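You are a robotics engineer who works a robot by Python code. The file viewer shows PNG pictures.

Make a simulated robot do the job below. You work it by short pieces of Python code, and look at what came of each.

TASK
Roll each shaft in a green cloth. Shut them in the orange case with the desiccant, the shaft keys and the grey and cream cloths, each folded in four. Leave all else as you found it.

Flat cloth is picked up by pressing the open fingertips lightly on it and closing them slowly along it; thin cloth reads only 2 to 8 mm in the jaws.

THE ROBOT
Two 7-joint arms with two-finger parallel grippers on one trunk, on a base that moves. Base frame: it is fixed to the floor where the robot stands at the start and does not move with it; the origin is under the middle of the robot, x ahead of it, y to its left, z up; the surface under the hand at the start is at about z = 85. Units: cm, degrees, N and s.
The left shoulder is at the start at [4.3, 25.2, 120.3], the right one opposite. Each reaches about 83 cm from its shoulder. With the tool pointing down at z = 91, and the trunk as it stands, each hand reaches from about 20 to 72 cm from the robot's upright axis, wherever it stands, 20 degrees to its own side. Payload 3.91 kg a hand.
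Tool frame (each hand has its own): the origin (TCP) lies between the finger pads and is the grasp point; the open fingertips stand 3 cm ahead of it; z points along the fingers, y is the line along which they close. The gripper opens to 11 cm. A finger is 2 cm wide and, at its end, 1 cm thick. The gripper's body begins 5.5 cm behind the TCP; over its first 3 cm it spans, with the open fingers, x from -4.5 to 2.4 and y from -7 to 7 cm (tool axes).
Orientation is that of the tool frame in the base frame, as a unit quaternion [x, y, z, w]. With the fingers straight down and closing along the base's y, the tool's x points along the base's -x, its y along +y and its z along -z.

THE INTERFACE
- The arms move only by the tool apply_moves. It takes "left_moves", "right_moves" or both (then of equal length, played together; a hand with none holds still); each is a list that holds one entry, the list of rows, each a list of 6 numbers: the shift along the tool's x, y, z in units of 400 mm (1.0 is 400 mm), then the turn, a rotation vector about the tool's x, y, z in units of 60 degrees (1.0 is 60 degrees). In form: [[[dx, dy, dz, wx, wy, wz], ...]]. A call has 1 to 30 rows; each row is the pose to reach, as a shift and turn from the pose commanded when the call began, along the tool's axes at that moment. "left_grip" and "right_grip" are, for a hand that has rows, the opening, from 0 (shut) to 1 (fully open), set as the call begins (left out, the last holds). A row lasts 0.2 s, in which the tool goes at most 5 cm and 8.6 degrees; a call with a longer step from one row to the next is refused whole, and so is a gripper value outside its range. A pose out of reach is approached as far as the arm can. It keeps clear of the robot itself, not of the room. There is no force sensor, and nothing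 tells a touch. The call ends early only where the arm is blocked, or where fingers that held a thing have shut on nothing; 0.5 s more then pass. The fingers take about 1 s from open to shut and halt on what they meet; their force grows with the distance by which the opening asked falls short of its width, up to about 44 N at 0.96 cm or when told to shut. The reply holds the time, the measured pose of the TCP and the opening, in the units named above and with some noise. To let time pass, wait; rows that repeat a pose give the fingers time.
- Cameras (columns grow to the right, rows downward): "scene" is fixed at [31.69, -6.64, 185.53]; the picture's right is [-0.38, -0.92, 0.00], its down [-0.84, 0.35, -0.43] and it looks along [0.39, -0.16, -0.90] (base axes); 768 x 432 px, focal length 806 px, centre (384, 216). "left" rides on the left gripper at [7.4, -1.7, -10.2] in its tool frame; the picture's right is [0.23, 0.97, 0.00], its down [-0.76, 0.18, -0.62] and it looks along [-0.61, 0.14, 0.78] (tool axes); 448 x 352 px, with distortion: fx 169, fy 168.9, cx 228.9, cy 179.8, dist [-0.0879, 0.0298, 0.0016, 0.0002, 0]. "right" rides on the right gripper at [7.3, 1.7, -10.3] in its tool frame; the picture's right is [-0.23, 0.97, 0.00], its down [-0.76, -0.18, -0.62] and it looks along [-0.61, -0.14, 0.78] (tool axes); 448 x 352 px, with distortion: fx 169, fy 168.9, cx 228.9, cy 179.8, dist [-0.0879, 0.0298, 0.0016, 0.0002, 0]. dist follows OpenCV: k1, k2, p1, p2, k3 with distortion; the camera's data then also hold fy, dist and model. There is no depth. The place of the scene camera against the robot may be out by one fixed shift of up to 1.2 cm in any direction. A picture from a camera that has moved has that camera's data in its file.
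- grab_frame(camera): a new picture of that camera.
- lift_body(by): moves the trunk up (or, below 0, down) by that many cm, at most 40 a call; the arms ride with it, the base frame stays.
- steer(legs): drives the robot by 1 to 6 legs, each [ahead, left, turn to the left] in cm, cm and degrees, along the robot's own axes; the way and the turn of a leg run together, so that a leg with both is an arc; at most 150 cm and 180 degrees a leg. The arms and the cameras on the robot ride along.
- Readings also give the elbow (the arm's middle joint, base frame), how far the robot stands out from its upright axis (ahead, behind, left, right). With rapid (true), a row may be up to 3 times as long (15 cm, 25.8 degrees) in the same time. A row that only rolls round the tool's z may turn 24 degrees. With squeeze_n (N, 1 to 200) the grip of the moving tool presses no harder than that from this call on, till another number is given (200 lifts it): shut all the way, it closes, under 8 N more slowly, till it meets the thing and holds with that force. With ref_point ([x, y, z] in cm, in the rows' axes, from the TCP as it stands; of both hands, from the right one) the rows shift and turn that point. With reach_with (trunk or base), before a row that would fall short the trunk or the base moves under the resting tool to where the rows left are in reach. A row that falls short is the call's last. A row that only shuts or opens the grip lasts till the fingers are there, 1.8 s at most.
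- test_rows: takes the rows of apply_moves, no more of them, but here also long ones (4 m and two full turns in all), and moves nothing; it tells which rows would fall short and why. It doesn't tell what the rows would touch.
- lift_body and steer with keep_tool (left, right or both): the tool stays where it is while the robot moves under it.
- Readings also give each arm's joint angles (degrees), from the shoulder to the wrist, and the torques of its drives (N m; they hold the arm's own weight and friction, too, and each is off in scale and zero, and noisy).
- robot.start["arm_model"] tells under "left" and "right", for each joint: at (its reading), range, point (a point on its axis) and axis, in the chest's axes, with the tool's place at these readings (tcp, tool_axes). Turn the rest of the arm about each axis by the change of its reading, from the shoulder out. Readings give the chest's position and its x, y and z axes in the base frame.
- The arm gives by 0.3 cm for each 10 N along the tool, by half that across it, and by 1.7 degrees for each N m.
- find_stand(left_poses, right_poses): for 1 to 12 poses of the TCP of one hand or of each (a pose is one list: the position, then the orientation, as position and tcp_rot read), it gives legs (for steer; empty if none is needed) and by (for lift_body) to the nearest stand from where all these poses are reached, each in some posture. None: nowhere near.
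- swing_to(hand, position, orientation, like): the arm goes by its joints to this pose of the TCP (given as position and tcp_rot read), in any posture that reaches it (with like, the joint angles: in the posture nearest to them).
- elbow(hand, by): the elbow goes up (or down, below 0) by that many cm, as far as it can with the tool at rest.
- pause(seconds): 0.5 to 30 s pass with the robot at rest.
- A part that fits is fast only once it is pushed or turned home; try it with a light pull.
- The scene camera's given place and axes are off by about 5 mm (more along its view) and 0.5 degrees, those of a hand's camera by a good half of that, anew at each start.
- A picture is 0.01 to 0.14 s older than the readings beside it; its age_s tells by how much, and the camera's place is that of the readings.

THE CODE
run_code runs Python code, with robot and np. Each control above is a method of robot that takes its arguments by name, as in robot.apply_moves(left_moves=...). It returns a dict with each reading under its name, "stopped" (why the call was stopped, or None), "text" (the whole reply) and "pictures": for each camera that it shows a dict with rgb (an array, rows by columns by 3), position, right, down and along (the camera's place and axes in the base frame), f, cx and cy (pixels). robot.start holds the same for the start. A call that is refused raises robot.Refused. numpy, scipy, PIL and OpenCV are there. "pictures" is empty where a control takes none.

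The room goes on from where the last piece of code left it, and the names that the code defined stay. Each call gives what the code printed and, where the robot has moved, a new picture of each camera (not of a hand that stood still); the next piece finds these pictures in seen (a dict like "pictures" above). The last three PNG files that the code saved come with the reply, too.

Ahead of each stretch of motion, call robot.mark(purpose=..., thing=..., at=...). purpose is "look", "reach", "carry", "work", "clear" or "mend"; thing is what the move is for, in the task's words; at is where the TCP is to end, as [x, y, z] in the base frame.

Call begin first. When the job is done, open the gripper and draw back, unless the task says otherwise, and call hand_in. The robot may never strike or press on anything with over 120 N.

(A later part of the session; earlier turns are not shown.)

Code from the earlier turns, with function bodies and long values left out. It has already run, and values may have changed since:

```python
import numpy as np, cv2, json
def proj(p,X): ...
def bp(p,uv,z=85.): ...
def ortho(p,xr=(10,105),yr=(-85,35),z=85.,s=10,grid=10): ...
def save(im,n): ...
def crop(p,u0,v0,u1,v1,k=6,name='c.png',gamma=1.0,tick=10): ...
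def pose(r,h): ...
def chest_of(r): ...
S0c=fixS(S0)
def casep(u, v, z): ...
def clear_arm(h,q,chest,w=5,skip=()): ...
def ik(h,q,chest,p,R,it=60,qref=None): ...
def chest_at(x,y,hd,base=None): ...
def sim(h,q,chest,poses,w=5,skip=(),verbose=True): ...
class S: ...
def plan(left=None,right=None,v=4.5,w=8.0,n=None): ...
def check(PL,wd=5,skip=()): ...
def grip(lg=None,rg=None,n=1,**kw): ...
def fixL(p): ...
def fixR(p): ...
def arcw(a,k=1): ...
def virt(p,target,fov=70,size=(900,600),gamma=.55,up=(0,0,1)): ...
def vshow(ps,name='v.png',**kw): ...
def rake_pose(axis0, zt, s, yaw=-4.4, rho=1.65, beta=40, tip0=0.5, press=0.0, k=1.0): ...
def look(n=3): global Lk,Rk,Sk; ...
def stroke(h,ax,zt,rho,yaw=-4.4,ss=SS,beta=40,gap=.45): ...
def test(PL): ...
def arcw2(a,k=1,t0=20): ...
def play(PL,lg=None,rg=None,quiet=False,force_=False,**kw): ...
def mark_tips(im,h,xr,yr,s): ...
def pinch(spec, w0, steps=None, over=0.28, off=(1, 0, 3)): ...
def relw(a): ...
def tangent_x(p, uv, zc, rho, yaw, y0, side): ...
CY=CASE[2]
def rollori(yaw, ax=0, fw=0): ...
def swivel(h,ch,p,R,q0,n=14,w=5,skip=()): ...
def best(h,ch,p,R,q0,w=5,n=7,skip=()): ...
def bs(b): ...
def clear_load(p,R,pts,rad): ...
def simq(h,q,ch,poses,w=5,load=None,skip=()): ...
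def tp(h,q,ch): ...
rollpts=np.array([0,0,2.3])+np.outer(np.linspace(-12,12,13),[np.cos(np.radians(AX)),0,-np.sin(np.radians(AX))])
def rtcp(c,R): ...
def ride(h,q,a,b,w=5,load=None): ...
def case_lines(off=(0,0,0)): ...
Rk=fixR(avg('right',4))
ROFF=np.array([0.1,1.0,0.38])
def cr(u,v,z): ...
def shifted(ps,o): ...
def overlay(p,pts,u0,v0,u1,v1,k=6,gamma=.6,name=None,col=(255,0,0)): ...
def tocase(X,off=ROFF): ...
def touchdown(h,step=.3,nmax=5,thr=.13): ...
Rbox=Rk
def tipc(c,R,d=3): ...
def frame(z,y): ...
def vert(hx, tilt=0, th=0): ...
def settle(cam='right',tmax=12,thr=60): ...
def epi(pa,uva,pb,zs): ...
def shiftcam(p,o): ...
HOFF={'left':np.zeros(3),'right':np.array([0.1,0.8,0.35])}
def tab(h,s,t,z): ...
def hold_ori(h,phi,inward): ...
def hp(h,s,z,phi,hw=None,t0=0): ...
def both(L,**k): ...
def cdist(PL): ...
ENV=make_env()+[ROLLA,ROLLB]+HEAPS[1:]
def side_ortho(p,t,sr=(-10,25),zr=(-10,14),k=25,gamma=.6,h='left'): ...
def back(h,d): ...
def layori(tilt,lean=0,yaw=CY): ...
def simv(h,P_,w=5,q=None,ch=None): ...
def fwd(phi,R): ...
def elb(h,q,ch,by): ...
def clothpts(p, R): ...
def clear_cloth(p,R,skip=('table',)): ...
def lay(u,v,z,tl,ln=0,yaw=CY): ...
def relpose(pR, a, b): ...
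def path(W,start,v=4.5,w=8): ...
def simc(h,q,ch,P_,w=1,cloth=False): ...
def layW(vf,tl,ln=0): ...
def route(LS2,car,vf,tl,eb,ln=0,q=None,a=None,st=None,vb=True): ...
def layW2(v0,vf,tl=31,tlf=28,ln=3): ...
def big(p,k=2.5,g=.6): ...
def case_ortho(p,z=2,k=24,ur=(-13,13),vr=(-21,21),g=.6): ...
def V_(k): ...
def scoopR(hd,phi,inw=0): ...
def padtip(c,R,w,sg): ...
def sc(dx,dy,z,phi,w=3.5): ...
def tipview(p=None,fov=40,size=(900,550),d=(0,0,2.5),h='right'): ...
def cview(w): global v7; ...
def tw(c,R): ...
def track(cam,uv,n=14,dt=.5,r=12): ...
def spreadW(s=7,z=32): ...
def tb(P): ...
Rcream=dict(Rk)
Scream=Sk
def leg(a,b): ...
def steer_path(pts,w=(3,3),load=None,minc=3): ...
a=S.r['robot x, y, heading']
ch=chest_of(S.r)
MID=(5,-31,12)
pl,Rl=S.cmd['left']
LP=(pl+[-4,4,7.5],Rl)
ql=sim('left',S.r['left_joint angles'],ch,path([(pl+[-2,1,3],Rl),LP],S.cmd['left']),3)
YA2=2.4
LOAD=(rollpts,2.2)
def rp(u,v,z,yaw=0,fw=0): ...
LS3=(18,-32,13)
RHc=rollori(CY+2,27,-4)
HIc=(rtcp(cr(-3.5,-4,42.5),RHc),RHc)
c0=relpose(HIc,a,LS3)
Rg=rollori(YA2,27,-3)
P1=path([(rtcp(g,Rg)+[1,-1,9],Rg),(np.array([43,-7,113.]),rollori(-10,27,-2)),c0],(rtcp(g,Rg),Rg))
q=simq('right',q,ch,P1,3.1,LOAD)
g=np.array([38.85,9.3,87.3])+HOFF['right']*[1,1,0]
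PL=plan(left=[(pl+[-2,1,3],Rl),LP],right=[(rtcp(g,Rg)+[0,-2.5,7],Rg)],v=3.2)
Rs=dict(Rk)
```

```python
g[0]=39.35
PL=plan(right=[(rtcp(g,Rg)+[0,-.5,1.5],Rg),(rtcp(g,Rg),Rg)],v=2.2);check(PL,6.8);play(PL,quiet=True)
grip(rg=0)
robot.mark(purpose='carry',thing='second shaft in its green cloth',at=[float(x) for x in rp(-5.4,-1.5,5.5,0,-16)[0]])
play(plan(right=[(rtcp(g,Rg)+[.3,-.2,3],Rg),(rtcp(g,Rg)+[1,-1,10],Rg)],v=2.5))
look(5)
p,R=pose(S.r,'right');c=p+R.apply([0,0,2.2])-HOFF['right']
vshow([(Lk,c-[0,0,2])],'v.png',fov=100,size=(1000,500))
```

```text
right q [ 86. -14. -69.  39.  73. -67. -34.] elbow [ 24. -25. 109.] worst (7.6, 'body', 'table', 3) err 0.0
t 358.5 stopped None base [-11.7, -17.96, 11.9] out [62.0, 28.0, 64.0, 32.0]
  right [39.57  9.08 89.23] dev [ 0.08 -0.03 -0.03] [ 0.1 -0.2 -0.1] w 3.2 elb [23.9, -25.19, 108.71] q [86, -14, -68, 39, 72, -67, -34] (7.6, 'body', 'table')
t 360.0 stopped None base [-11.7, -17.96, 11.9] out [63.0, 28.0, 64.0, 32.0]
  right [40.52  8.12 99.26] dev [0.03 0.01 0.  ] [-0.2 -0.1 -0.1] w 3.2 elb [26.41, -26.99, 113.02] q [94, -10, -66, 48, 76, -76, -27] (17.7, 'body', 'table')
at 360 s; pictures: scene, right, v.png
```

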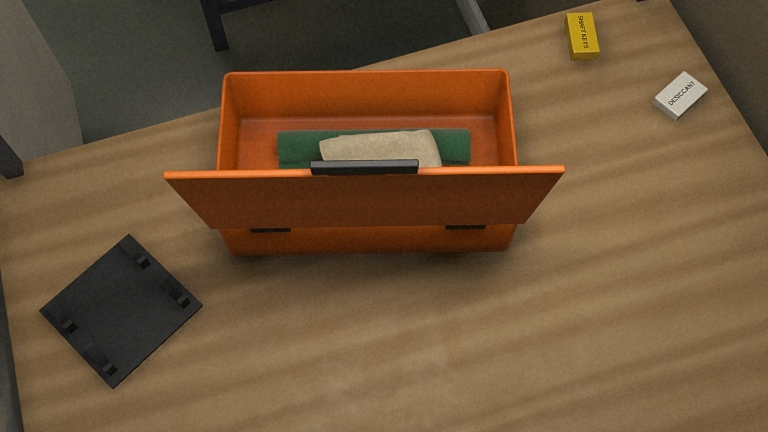

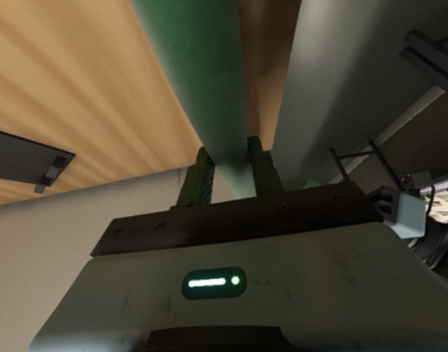

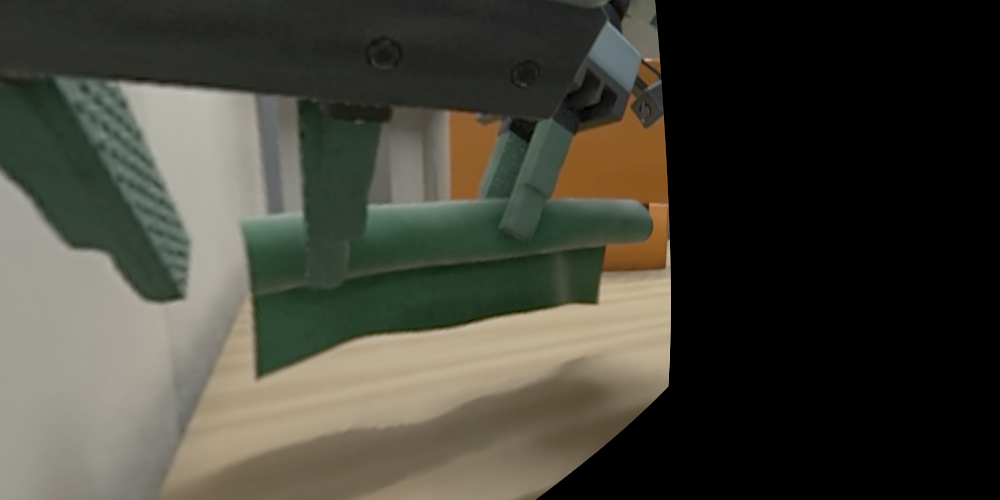

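```python
a=S.r['robot x, y, heading']
HIc=(rtcp(cr(-3.5,-4,44),RHc),RHc);c0=relpose(HIc,a,LS3)
PL=plan(right=[(np.array([43,-6,113.]),rollori(-9,27,-3)),c0],v=3.5,w=6);check(PL,3.2);print(min(clear_load(p,R,*LOAD) for p,R in PL['right']))
play(PL)
steer_path([MID,LS3],w=(3,3.2),load=LOAD)
look(3);save(big(Rk),'a.png')
```

```text
right q [ 121.   16.  -51.   61.   88. -106.   -7.] elbow [ 30. -42. 128.] worst (16.7, 'body', 'tab', 8) err 0.0
(10.7, 'cab')
t 363.7 stopped None base [-11.7, -17.96, 11.9] out [63.0, 28.0, 64.0, 40.0]
  right [ 47.23 -16.   131.43] dev [ 0.04 -0.1  -0.01] [0.3 0.2 0. ] w 3.17 elb [29.89, -42.09, 128.22] q [120, 16, -50, 61, 87, -106, -8] (18.2, 'finger', 'tab')
   ride left (4.8, 'body', 'cab') [45.7 10.1 98.6] [  6.  28. 118.]
   ride right (6.8, 'tab') [ 64.2 -28.6 131.5] [ 47. -55. 128.]
   ride left (5.3, 'fore', 'cab') [58.   9.8 98.6] [ 18.  27. 118.]
   ride right (6.9, 'tab') [ 77.1 -28.5 131.5] [ 60. -55. 128.]
t 376.5 stopped None base [17.78, -32.57, 13.0] out [63.0, 28.0, 64.0, 40.0]
  left [57.84  9.31 98.64] dev [0. 0. 0.] [0. 0. 0.] w 2.98 elb [17.8, 26.3, 118.09] q [98, 79, -98, 129, 32, -39, 60] (5.7, 'fore', 'cab')
  right [ 76.94 -29.11 131.47] dev [0. 0. 0.] [0. 0. 0.] w 3.17 elb [60.09, -55.59, 128.22] q [120, 16, -50, 61, 87, -106, -8] (12.6, 'upper', 'lid')
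at 377 s; pictures: scene, right, left, a.png
```

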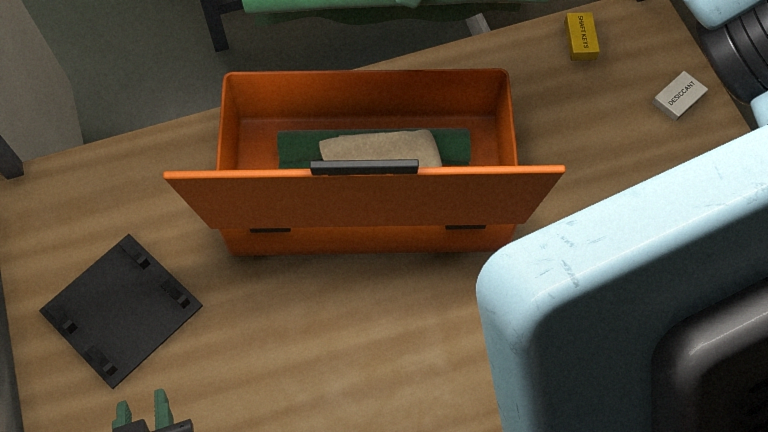

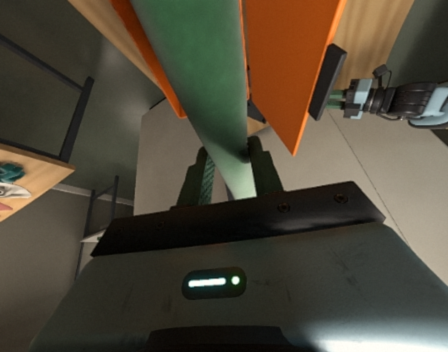

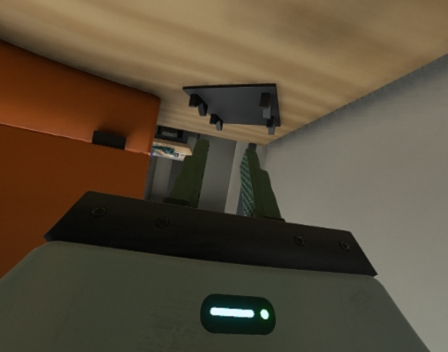

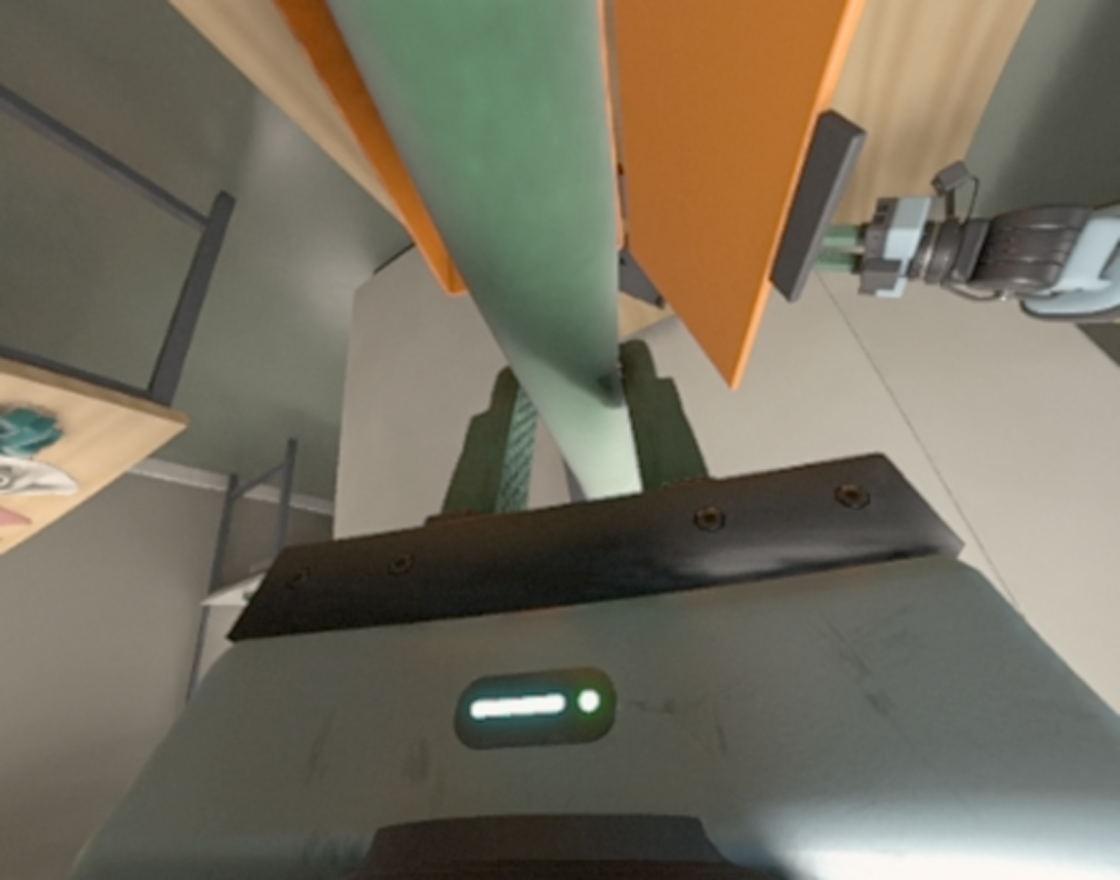

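```python
WA=[rp(-3.8,-3,32,0,-9),rp(-5.8,-1.5,20,0,-16),rp(-6.8,-.6,11.4,0,-19),rp(-6.3,-.5,9.6,0,-17),rp(-4.6,-.5,7.6,0,-12),rp(-4.0,-.5,6.4,0,-9)]
PL=plan(right=WA[:3],v=3.2,w=6);q=simv('right',PL['right'],3.2);print(min(clear_load(p,R,*LOAD) for p,R in PL['right']))
q=simv('right',path(WA[3:]+[rp(-4,-.5,5.2,0,-9)],WA[2],1.2),3.2,q)
```

```text
0 [ 77. -29. 128.] [116, 17, -50, 66, 87, -104, -5] 0.0 (11.4, 'finger', 'tab') 57
1 [ 77. -28. 125.] [112, 18, -51, 69, 86, -102, -4] 0.0 (10.2, 'finger', 'tab') 56
2 [ 77. -28. 122.] [108, 19, -51, 72, 86, -100, -2] 0.0 (9.4, 'finger', 'lid') 55
3 [ 77. -28. 119.] [105, 20, -51, 74, 85, -98, -2] 0.0 (8.6, 'finger', 'lid') 55
4 [ 77. -27. 117.] [101, 21, -52, 76, 85, -96, -1] 0.0 (7.4, 'body', 'lid') 54
5 [ 77. -27. 114.] [98, 21, -52, 77, 85, -94, -1] 0.0 (6.3, 'body', 'lid') 54
6 [ 76. -26. 111.] [95, 21, -53, 78, 84, -91, -1] 0.0 (5.3, 'finger', 'lid') 54
7 [ 76. -26. 108.] [92, 21, -53, 78, 84, -89, -2] 0.0 (4.2, 'finger', 'lid') 54
8 [ 76. -25. 105.] [89, 21, -54, 77, 83, -87, -3] 0.0 (3.2, 'finger', 'lid') 54
9 [ 76. -25. 102.] [86, 20, -55, 76, 82, -84, -4] 0.0 (2.2, 'finger', 'lid') 54
10 [ 75. -25.  99.] [83, 20, -55, 75, 82, -82, -6] 0.0 (0.9, 'finger', 'cnear') 54
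(1.4, 'cnear')
0 [ 76. -25.  98.] [83, 20, -56, 75, 80, -81, -7] 0.0 (1.1, 'finger', 'cnear') 55
1 [ 76. -25.  97.] [82, 20, -57, 74, 79, -80, -8] 0.0 (1.6, 'finger', 'cnear') 55
2 [ 77. -25.  96.] [82, 20, -58, 74, 77, -78, -9] 0.0 (2.1, 'body', 'lid') 55
3 [ 77. -25.  95.] [82, 20, -58, 73, 75, -77, -10] 0.0 (2.3, 'body', 'lid') 55
4 [ 78. -25.  94.] [81, 20, -59, 74, 73, -75, -10] 0.0 (2.2, 'body', 'lid') 55
5 [ 78. -25.  93.] [80, 20, -60, 73, 72, -74, -11] 0.0 (1.8, 'body', 'cnear') 55
at 377 s; pictures: none, as the robot has not moved
```

```python
WA[2]=rp(-6.5,-.6,11.6,0,-19)
play(plan(right=WA[:3],v=3.0,w=6))
look(5);save(big(Rk),'a.png')
Rs=dict(Rk);Rs['position']=np.array(Rk['position'])-ROFF
im=big(Rk,2.5)
for z in(11,.8):
    for v in np.linspace(-18.65,18.65,30):
        for u in(-10.65,10.65):
            X=casep(u,v,z);d=X-Rs['position']
            if d@np.array(Rs['along'])/np.linalg.norm(d)>.45:
                uv=proj(Rs,X[None])[0]*2.5+.75;cv2.circle(im,(int(uv[0]),int(uv[1])),2,(0,0,255),-1)
save(im,'a.png')
```

```text
t 380.8 stopped None base [17.79, -32.57, 13.0] out [64.0, 28.0, 64.0, 43.0]
  right [ 75.72 -24.7   98.95] dev [-0.    0.03  0.02] [-0.2 -0.2  0.1] w 3.2 elb [59.01, -58.39, 108.49] q [85, 20, -57, 75, 83, -81, -6] (1.3, 'finger', 'cnear')
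at 381 s; pictures: scene, right, a.png
```

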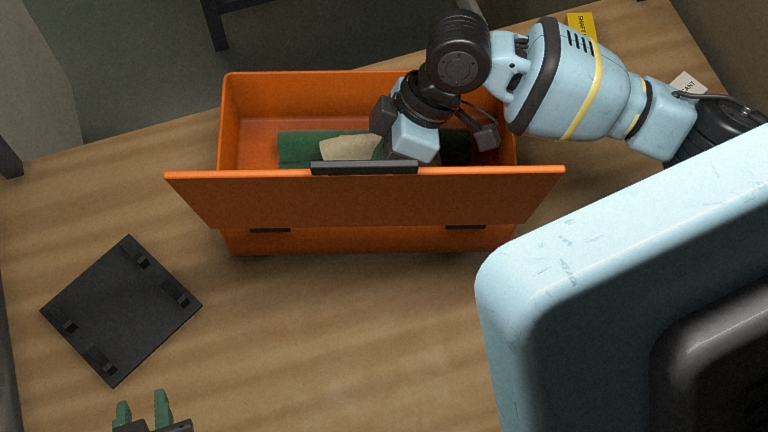

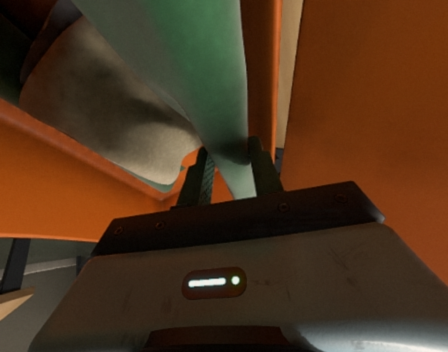

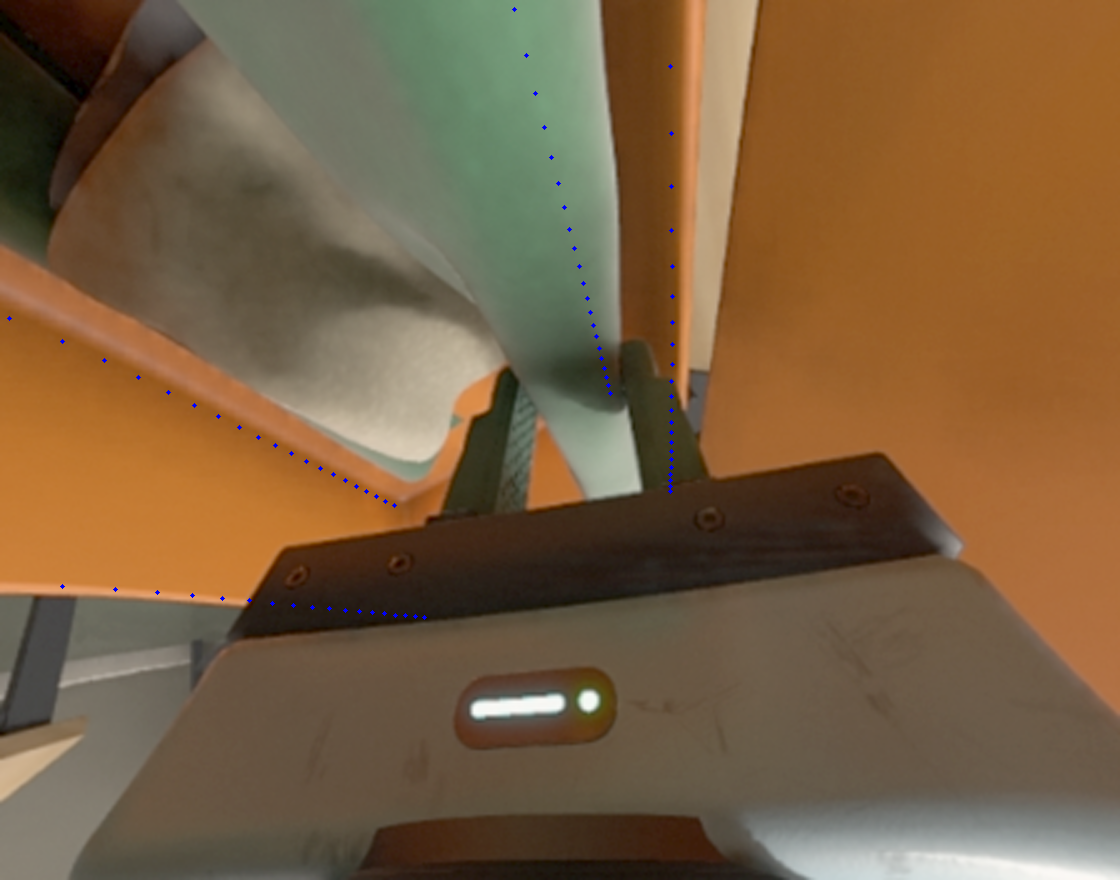

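```python
WA[3]=rp(-6.2,-.5,9.8,0,-17)
play(plan(right=WA[3:],v=1.3,w=5),quiet=True)
dv=touchdown('right',step=.35,nmax=6,thr=.15)
p,R=pose(S.r,'right');print(dv,tocase(p+R.apply([0,0,2.2])).round(2))
look(5);save(big(Rk),'a.png')
```

```text
t 383.4 stopped None base [17.79, -32.57, 13.0] out [65.0, 28.0, 64.0, 43.0]
  right [ 77.75 -25.48  93.3 ] dev [-0.03 -0.05  0.18] [-0.   0.1  0.2] w 3.17 elb [58.21, -58.68, 106.69] q [82, 21, -61, 74, 74, -74, -10] (2.1, 'body', 'lid')
0.18391913826287976 [-4.01 -0.56  5.88]
at 383 s; pictures: scene, right, a.png
```

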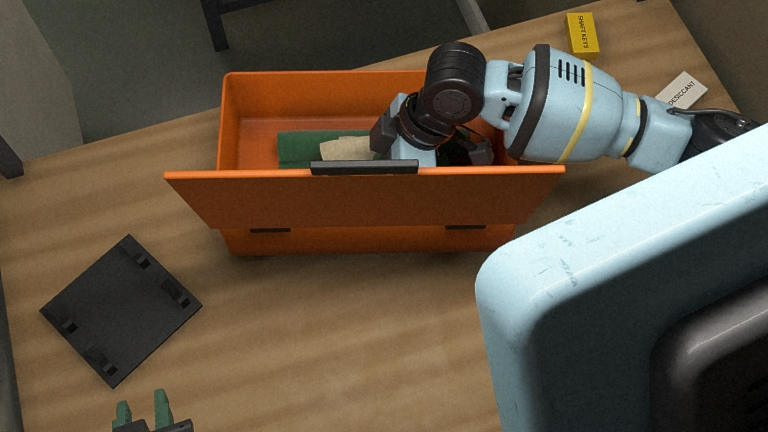

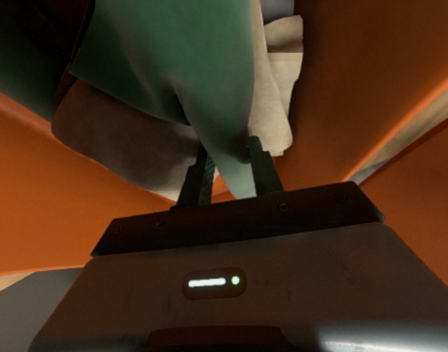

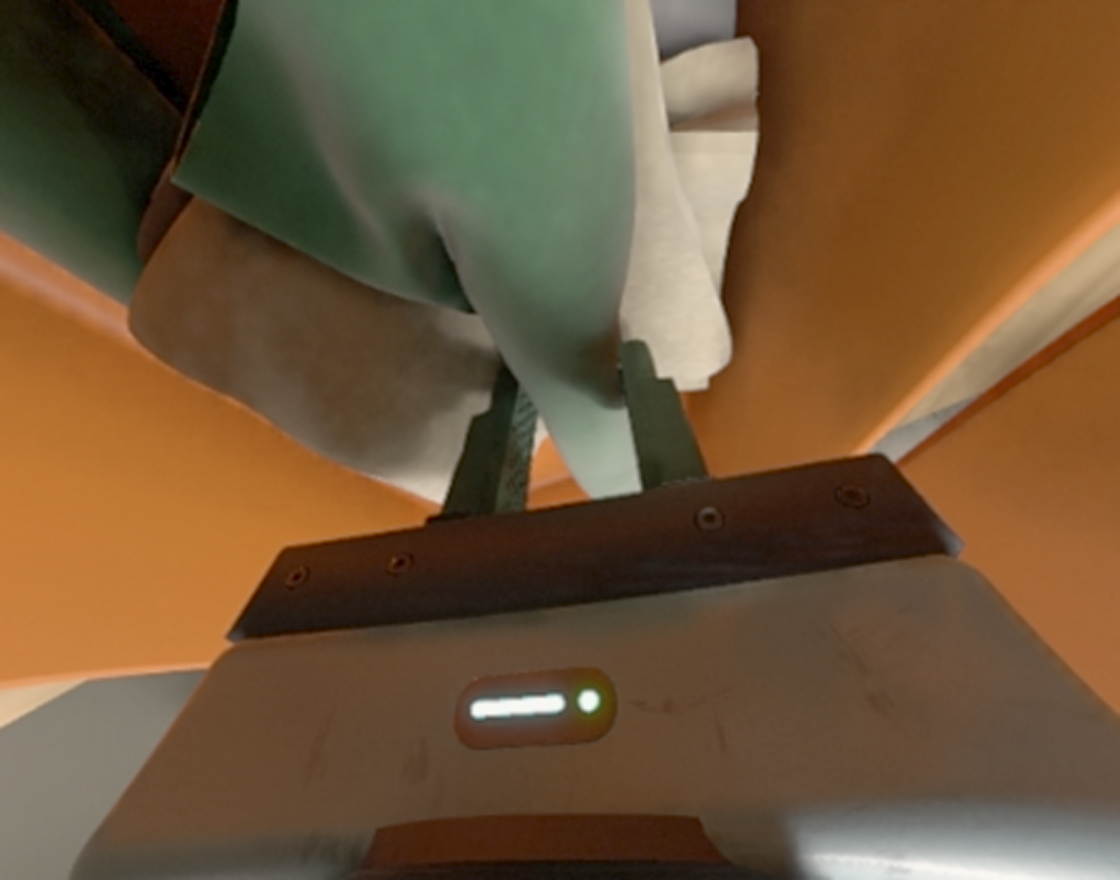

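```python
Rs=dict(Rk);Rs['position']=np.array(Rk['position'])-ROFF
print(tocase(Rs['position'],0))
for uv in((175,180),(470,310),(232,0),(130,320)):
    print(uv,[tocase(bp(Rs,np.array(uv)/2.5-.3,85.15+z)[0],0).round(1) for z in(4,5,6)])
save(virt(Rs,casep(-2,-5,5),fov=100,size=(1000,750),gamma=.45)['rgb'],'a.png')
```

```text
[ -4.32 -12.72  14.03]
(175, 180) [array([ 1.9, -9.5,  4.1]), array([ 1.3, -9.8,  5.1]), array([  0.7, -10.1,   6.1])]
(470, 310) [array([-1.8, -3.8,  4.1]), array([-2.1, -4.7,  5.1]), array([-2.3, -5.6,  6.1])]
(232, 0) [array([ -1.1, -11.1,   4.1]), array([ -1.5, -11.2,   5.1]), array([ -1.8, -11.4,   6.1])]
(130, 320) [array([ 5.8, -7.4,  4.1]), array([ 4.8, -8. ,  5.1]), array([ 3.8, -8.5,  6.1])]
at 383 s; pictures: a.png
```

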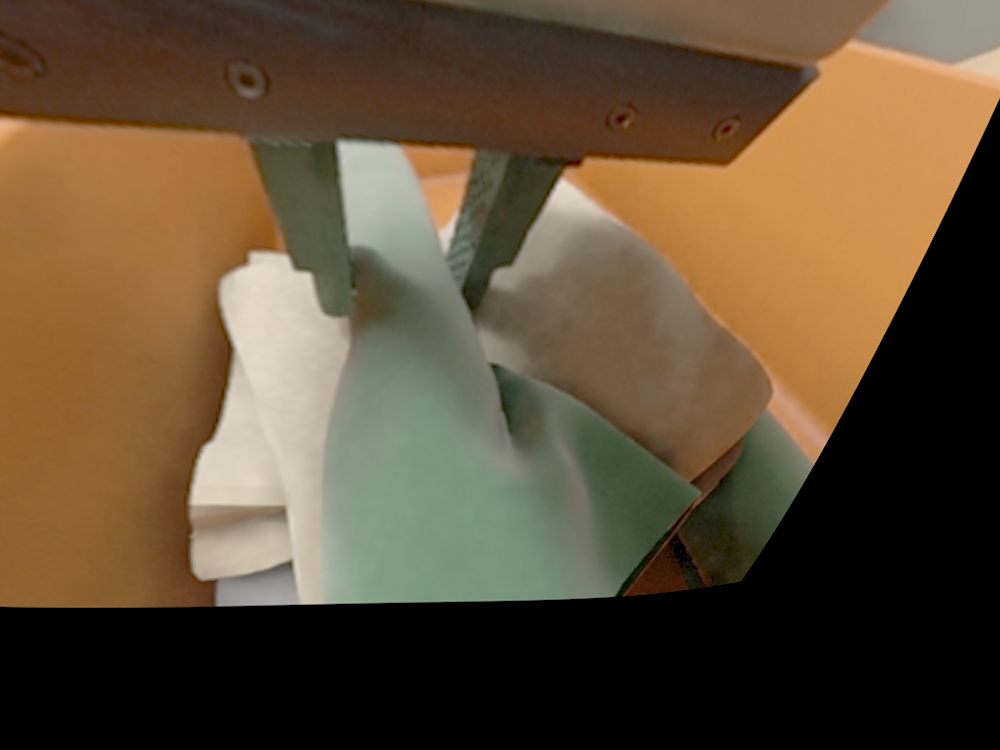

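```python
WU=[rp(-4.3,-.5,9,0,-12),rp(-6.3,-.2,14.2,0,-16)]
PL=plan(right=WU,v=2.0,w=5);check(PL,3.2)
robot.mark(purpose='mend',thing='second shaft in its green cloth',at=[float(x) for x in rp(-3.1,0,5.9,0,-9)[0]])
play(PL)
look(5);Rs=dict(Rk);Rs['position']=np.array(Rk['position'])-ROFF
save(virt(Rs,casep(-4,-3,8),fov=100,size=(1000,750),gamma=.45)['rgb'],'a.png')
```

```text
right q [ 88.  20. -57.  76.  82. -83.  -4.] elbow [ 59. -58. 110.] worst (2.3, 'finger', 'lid', 4) err 0.0
t 384.9 stopped None base [17.79, -32.57, 13.0] out [64.0, 28.0, 64.0, 42.0]
  right [ 75.87 -24.43 101.64] dev [-0.09 -0.04  0.08] [-0.1  0.2  0.1] w 3.17 elb [59.39, -58.21, 110.0] q [88, 20, -57, 76, 82, -83, -4] (2.4, 'finger', 'lid')
at 385 s; pictures: scene, right, a.png
```

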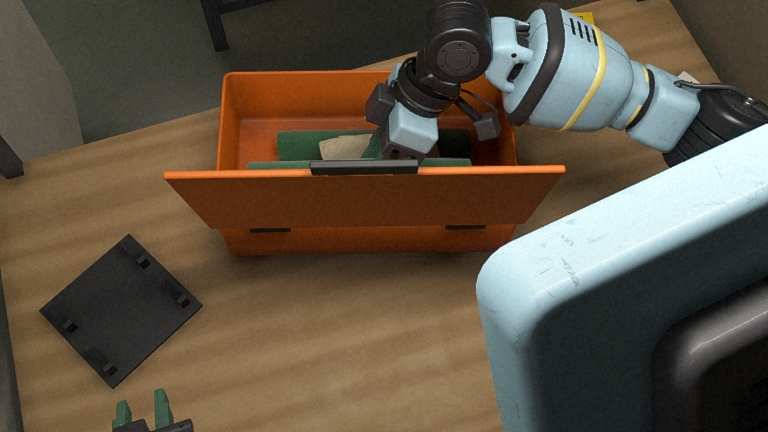

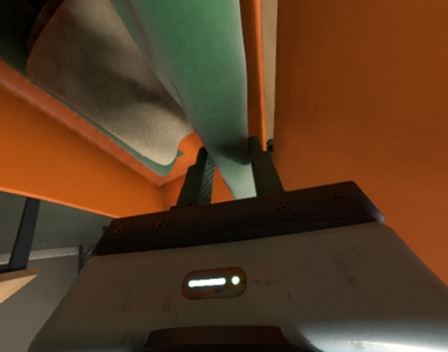

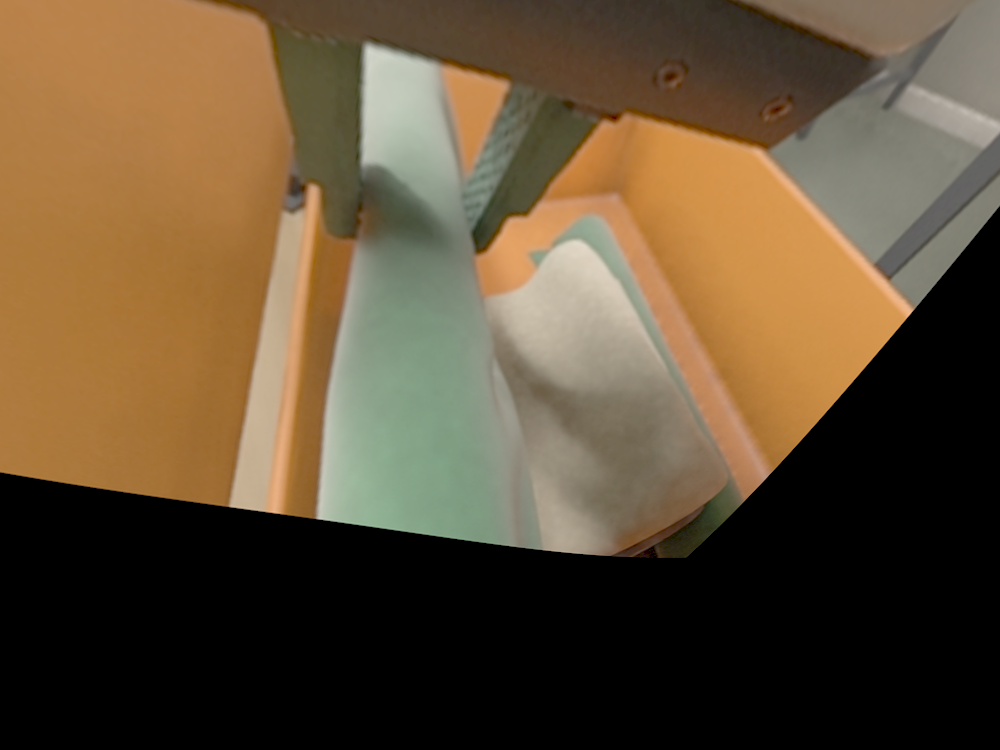

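```python
WD=[rp(-6.45,0,12.9,0,-16),rp(-5.2,0,11.4,0,-13),rp(-3.9,0,9.5,0,-10),rp(-3.0,0,7.6,0,-8),rp(-2.8,0,6.4,0,-7)]
PL=plan(right=WD,v=1.1,w=4);check(PL,3.2);play(PL,quiet=True)
dv=touchdown('right',step=.35,nmax=5,thr=.15)
p,R=pose(S.r,'right');print(dv,tocase(p+R.apply([0,0,2.2])).round(2))
look(5);Rs=dict(Rk);Rs['position']=np.array(Rk['position'])-ROFF
save(virt(Rs,casep(-2,-4,5),fov=100,size=(1000,750),gamma=.45)['rgb'],'a.png')
```

```text
right q [ 83.  20. -62.  71.  73. -73. -12.] elbow [ 59. -58. 108.] worst (2.0, 'finger', 'lid', 0) err 0.0
t 389.3 stopped None base [17.79, -32.57, 13.0] out [66.0, 28.0, 64.0, 42.0]
  right [ 79.03 -25.38  93.29] dev [ 0.02 -0.01  0.16] [0.  0.3 0.1] w 3.17 elb [58.4, -57.89, 107.19] q [83, 20, -61, 70, 73, -74, -13] (2.7, 'fore', 'lid')
0.16439678732494656 [-2.79 -0.    5.86]
at 389 s; pictures: scene, right, a.png
```

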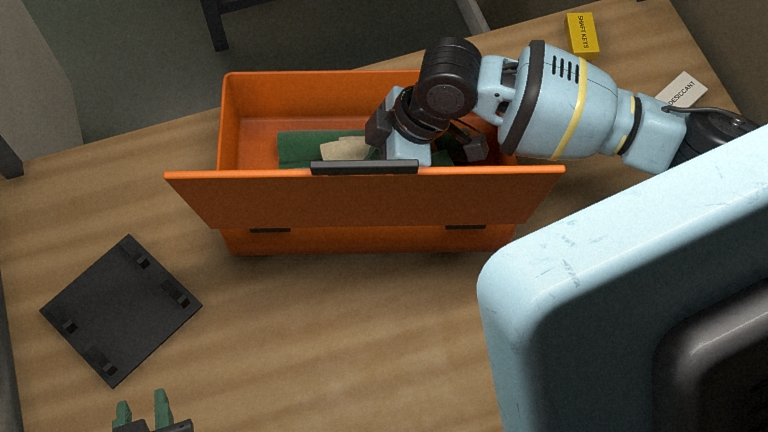

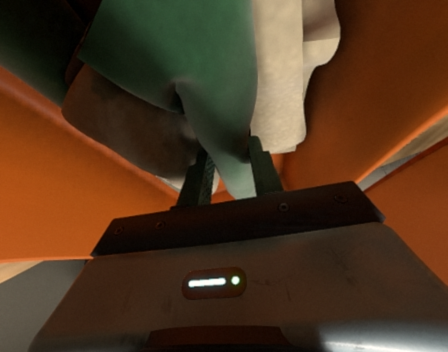

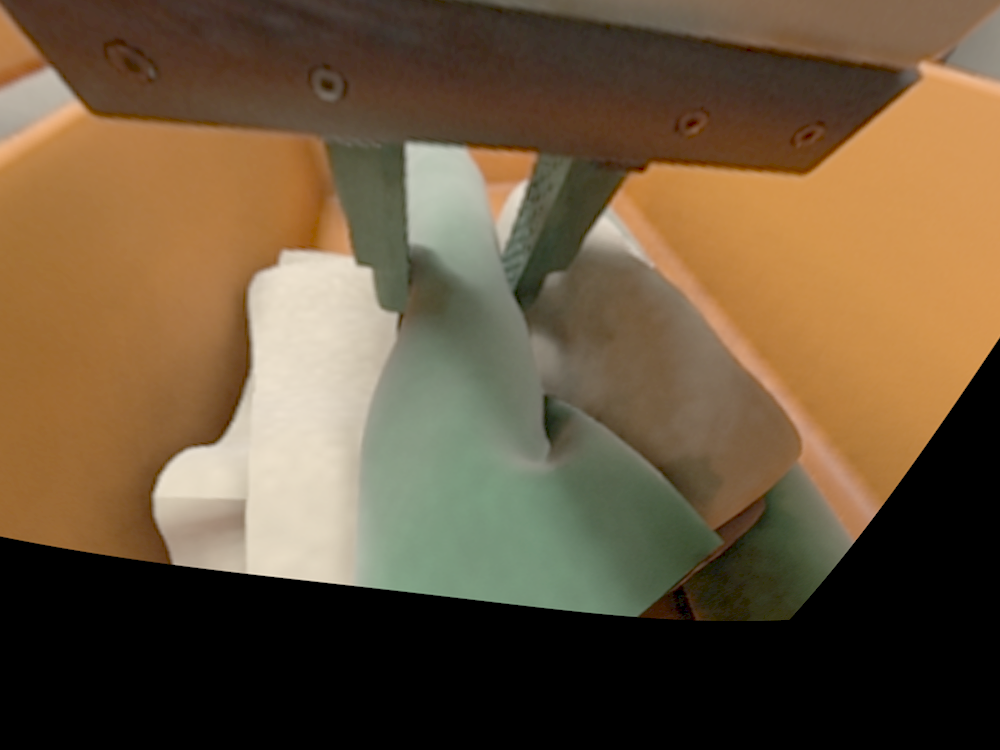

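```python
robot.mark(purpose='clear',thing='second shaft in its green cloth',at=[float(x) for x in rp(-1.5,-7,20,0,-7)[0]])
grip(rg=4.7,quiet=True)
Wx=[rp(-2.6,-1.0,9.5,0,-7),rp(-1.8,-5,16,-4,-6),rp(0,-11,21,-15,-3)]
PL=plan(right=Wx,v=2.6,w=6);check(PL,4.7);play(PL)
look(6);RA=dict(Rk);RA['position']=np.array(Rk['position'])-ROFF
save(big(Rk),'a.png');save(case_ortho(RA,5.5),'b.png')
```

```text
right q [ 90.  38. -54.  97.  75. -88.  11.] elbow [ 58. -68. 113.] worst (3.5, 'fore', 'lid', 0) err 0.0
t 392.1 stopped None base [17.79, -32.57, 13.0] out [61.0, 28.0, 64.0, 52.0]
  right [ 77.14 -36.51 108.53] dev [-0.09 -0.03  0.09] [-0.1  0.2  0.1] w 4.67 elb [57.99, -68.12, 113.1] q [91, 38, -54, 97, 75, -88, 11] (7.3, 'body', 'lid')
at 392 s; pictures: scene, right, a.png, b.png
```

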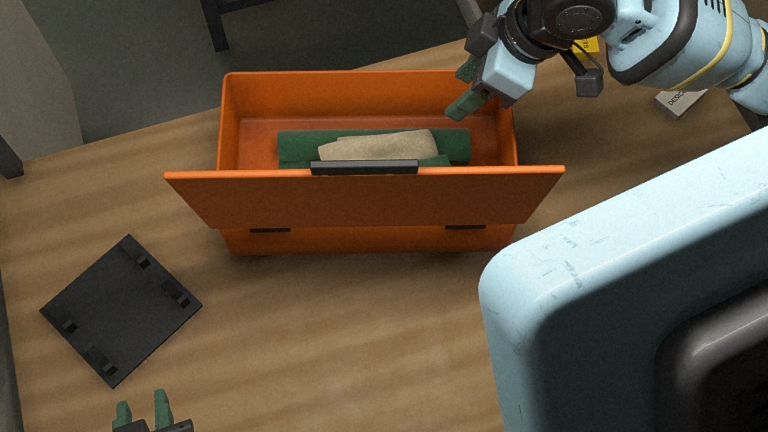

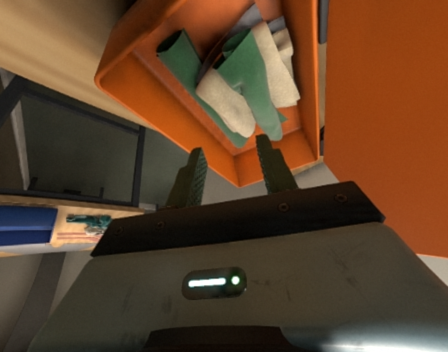

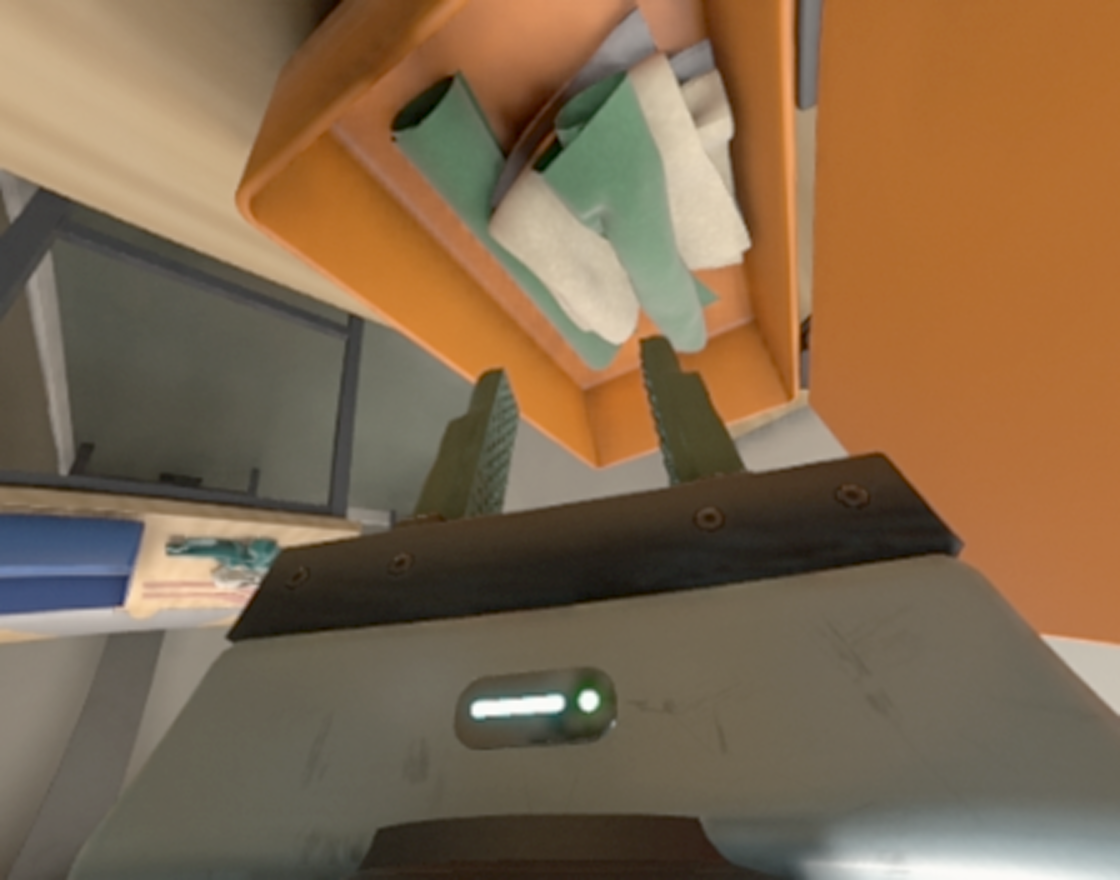

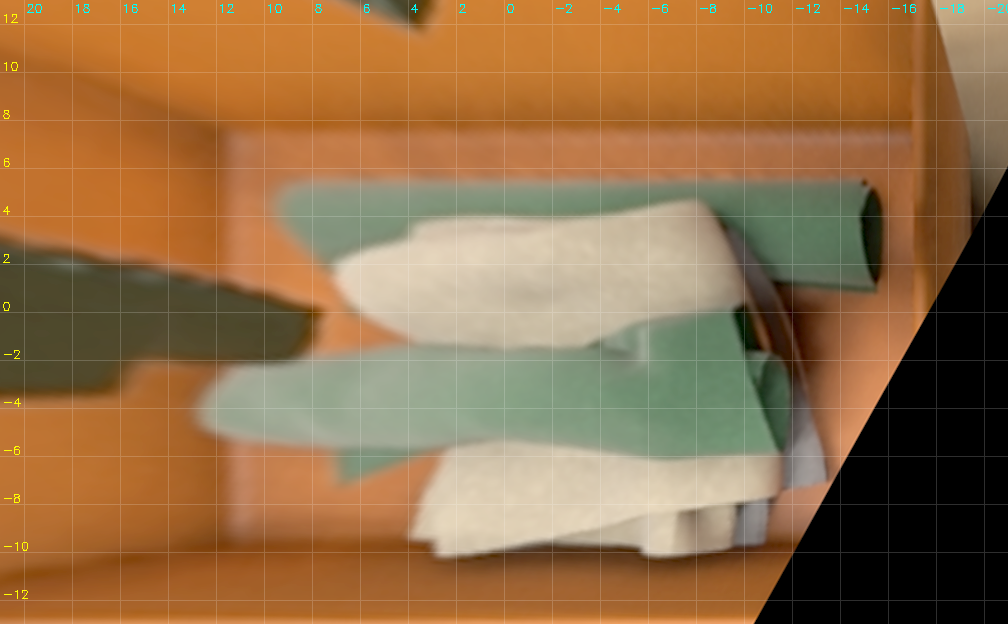

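```python
save(np.hstack([case_ortho(Rcream,.9,k=30,vr=(-21,-4)),case_ortho(RA,.9,k=30,vr=(-21,-4)),case_ortho(Rcream,11,k=30,vr=(-21,-4))]),'a.png')
crop(Scream,555,0,725,130,k=7,name='b.png',gamma=.8) if False else None
im=np.hstack([cv2.resize(S0c['rgb'][0:70,555:615],None,fx=11,fy=11,interpolation=cv2.INTER_CUBIC),cv2.resize(S0c['rgb'][60:130,645:715],None,fx=11,fy=11,interpolation=cv2.INTER_CUBIC)]);save(im,'b.png')
save(np.hstack([virt(Rbox,[90.5,-66.5,86.5],fov=26,size=(600,500))['rgb'],virt(Rbox,[75.5,-72.5,86.5],fov=26,size=(600,500))['rgb']]),'c.png')
```

```text
at 392 s; pictures: a.png, b.png, c.png
```

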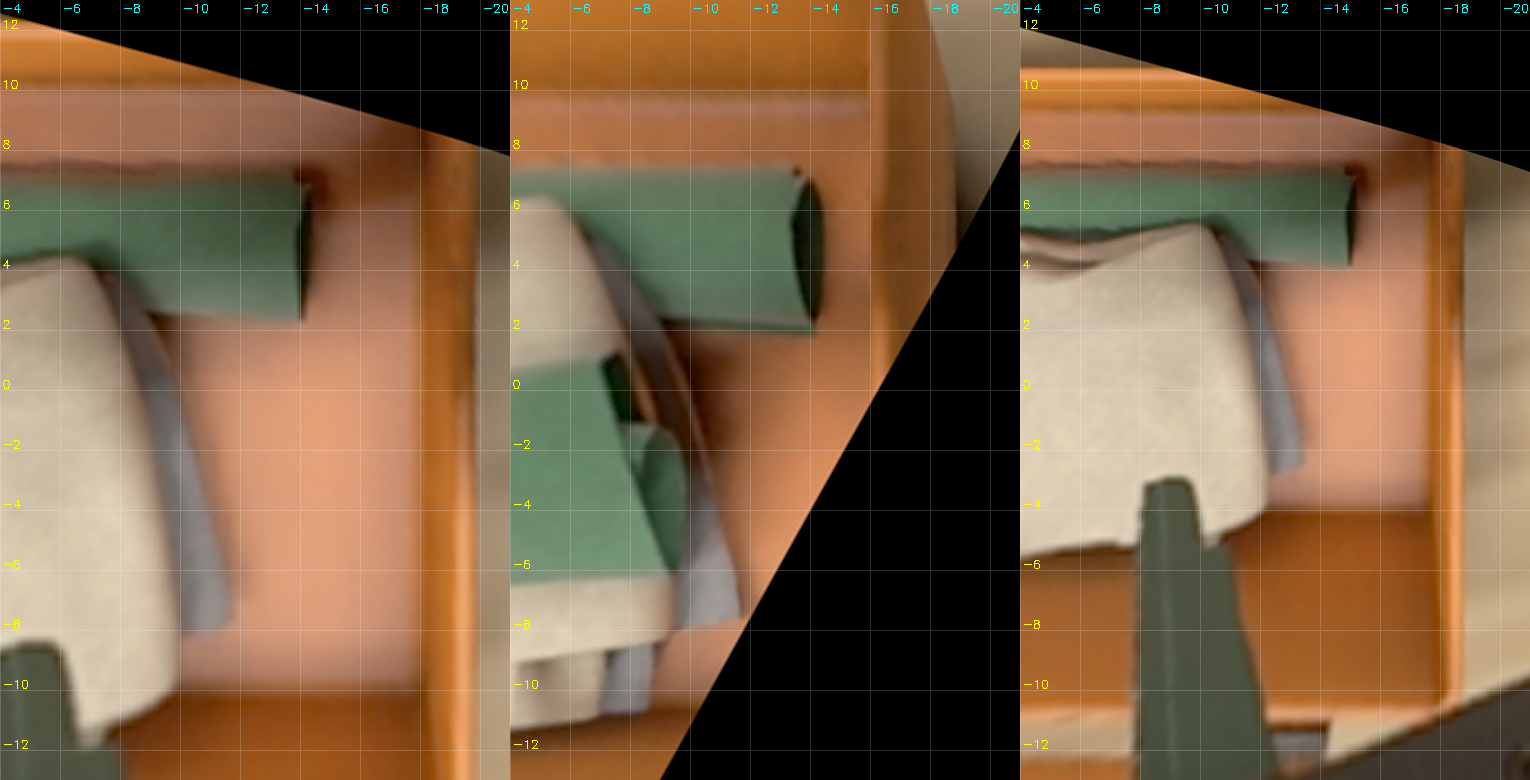

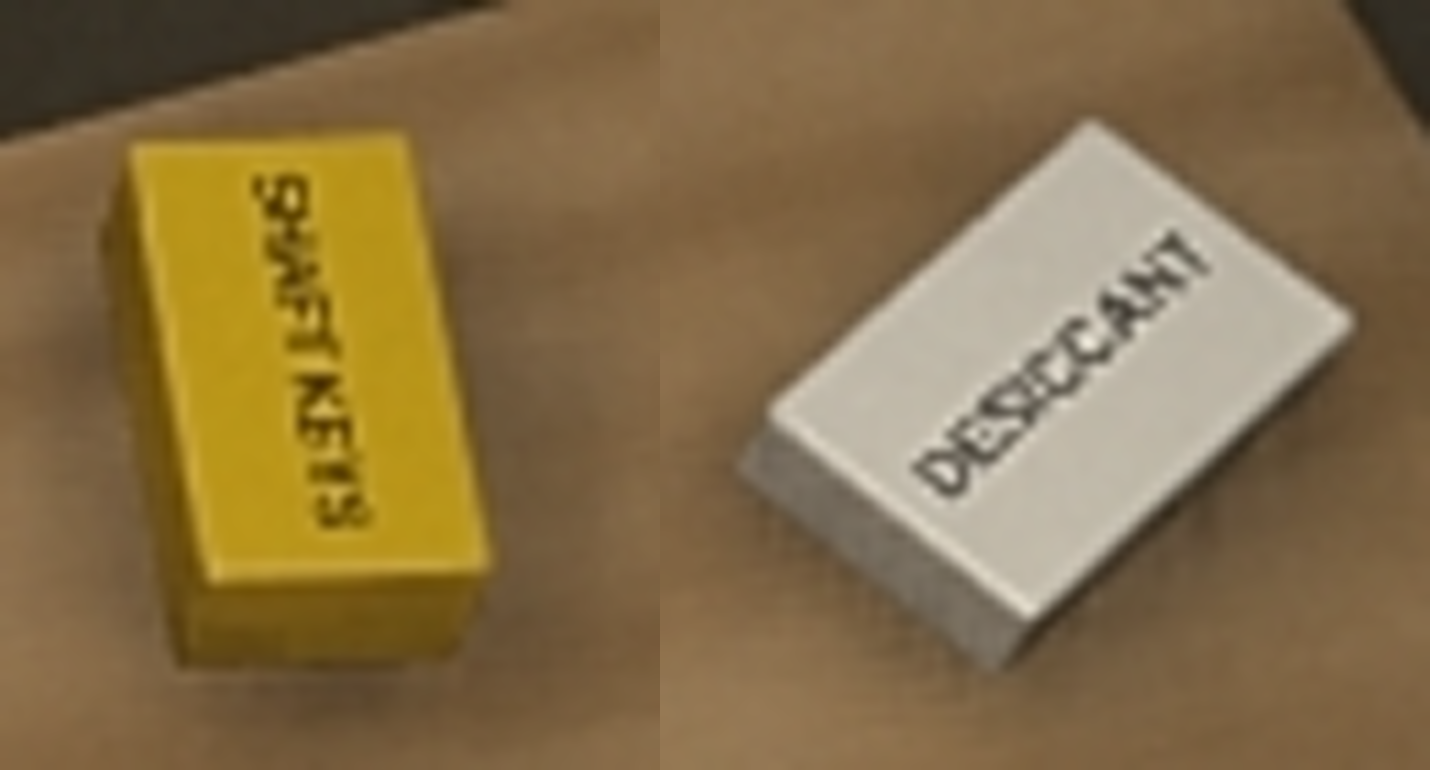

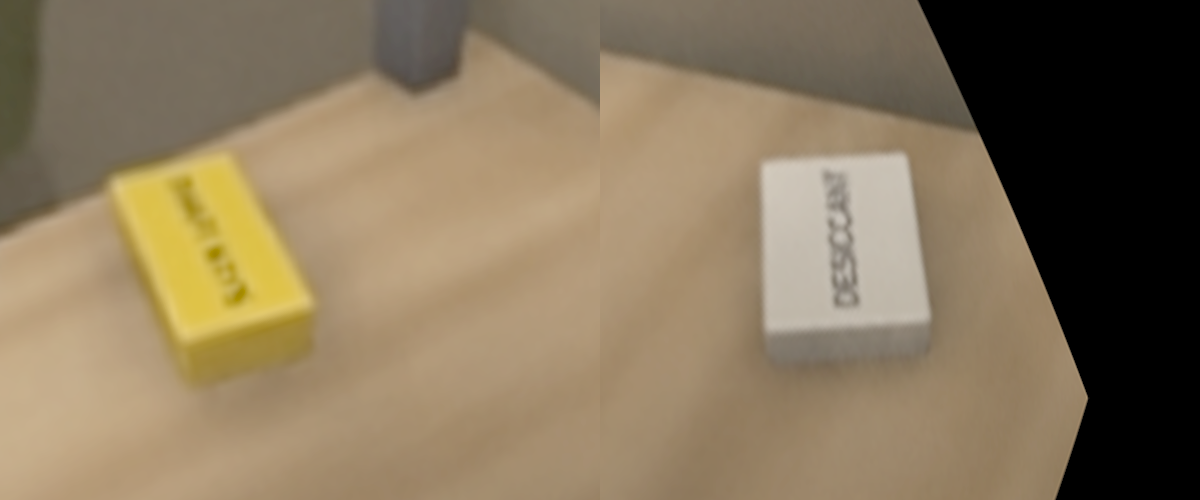

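```python
def boxfit(top,bot,ib):
    top=np.array(top)-.5;bot=np.array(bot)-.5;B=bp(S0c,bot,85.15)
    hs=np.arange(1,3.5,.05);e=[np.linalg.norm(bp(S0c,top[ib],85.15+h)[:,:2]-B[:,:2]) for h in hs];h=hs[np.argmin(e)]
    T=bp(S0c,top,85.15+h);d=np.roll(T,-1,0)-T
    print('h',h.round(2),'c',T.mean(0).round(2),'sides',np.linalg.norm(d,axis=1).round(2),np.degrees(np.arctan2(d[:,1],d[:,0])).round(1));return T
TK=boxfit([(566.8,13.2),(592.1,12.0),(599.8,51.6),(574.2,52.7)],[(571.4,60.6),(596.5,60.0)],[3,2])
TD=boxfit([(654.8,97.5),(684.4,70.7),(708.4,89.1),(678.7,116.4)],[(652.1,102.4),(675.5,121.2)],[0,3])
vk=virt(Rbox,[90.5,-66.5,86.5],fov=26,size=(600,500));vd=virt(Rbox,[75.5,-72.5,86.5],fov=26,size=(600,500))
print(bp(vk,np.array([(108,180),(232,150),(316,298),(181,340)]),87.8).round(1),bp(vk,np.array([(190,385),(312,350)]),85.5).round(1))
print(bp(vd,np.array([(160,162),(306,152),(330,318),(165,332)]),87.2).round(1),bp(vd,np.array([(168,365),(328,354)]),85.5).round(1))
```

```text
h 2.0 c [ 91.8  -65.53  87.15] sides [3.91 7.44 3.85 7.41] [-109.1  160.    70.5  -19.5]
h 1.3 c [ 76.89 -73.93  86.45] sides [6.94 4.44 6.94 4.41] [ -69.5 -159.9  110.2   20.1]
[[ 95.6 -63.3  87.8]
 [ 94.3 -67.   87.8]
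 [ 87.6 -64.6  87.8]
 [ 88.8 -60.8  87.8]] [[ 89.1 -61.2  85.5]
 [ 87.9 -64.7  85.5]]
[[ 80.3 -74.3  87.2]
 [ 76.2 -75.9  87.2]
 [ 73.9 -69.6  87.2]
 [ 77.9 -68.   87.2]] [[ 78.  -68.3  85.5]
 [ 74.  -69.8  85.5]]
at 392 s; pictures: none, as the robot has not moved
```

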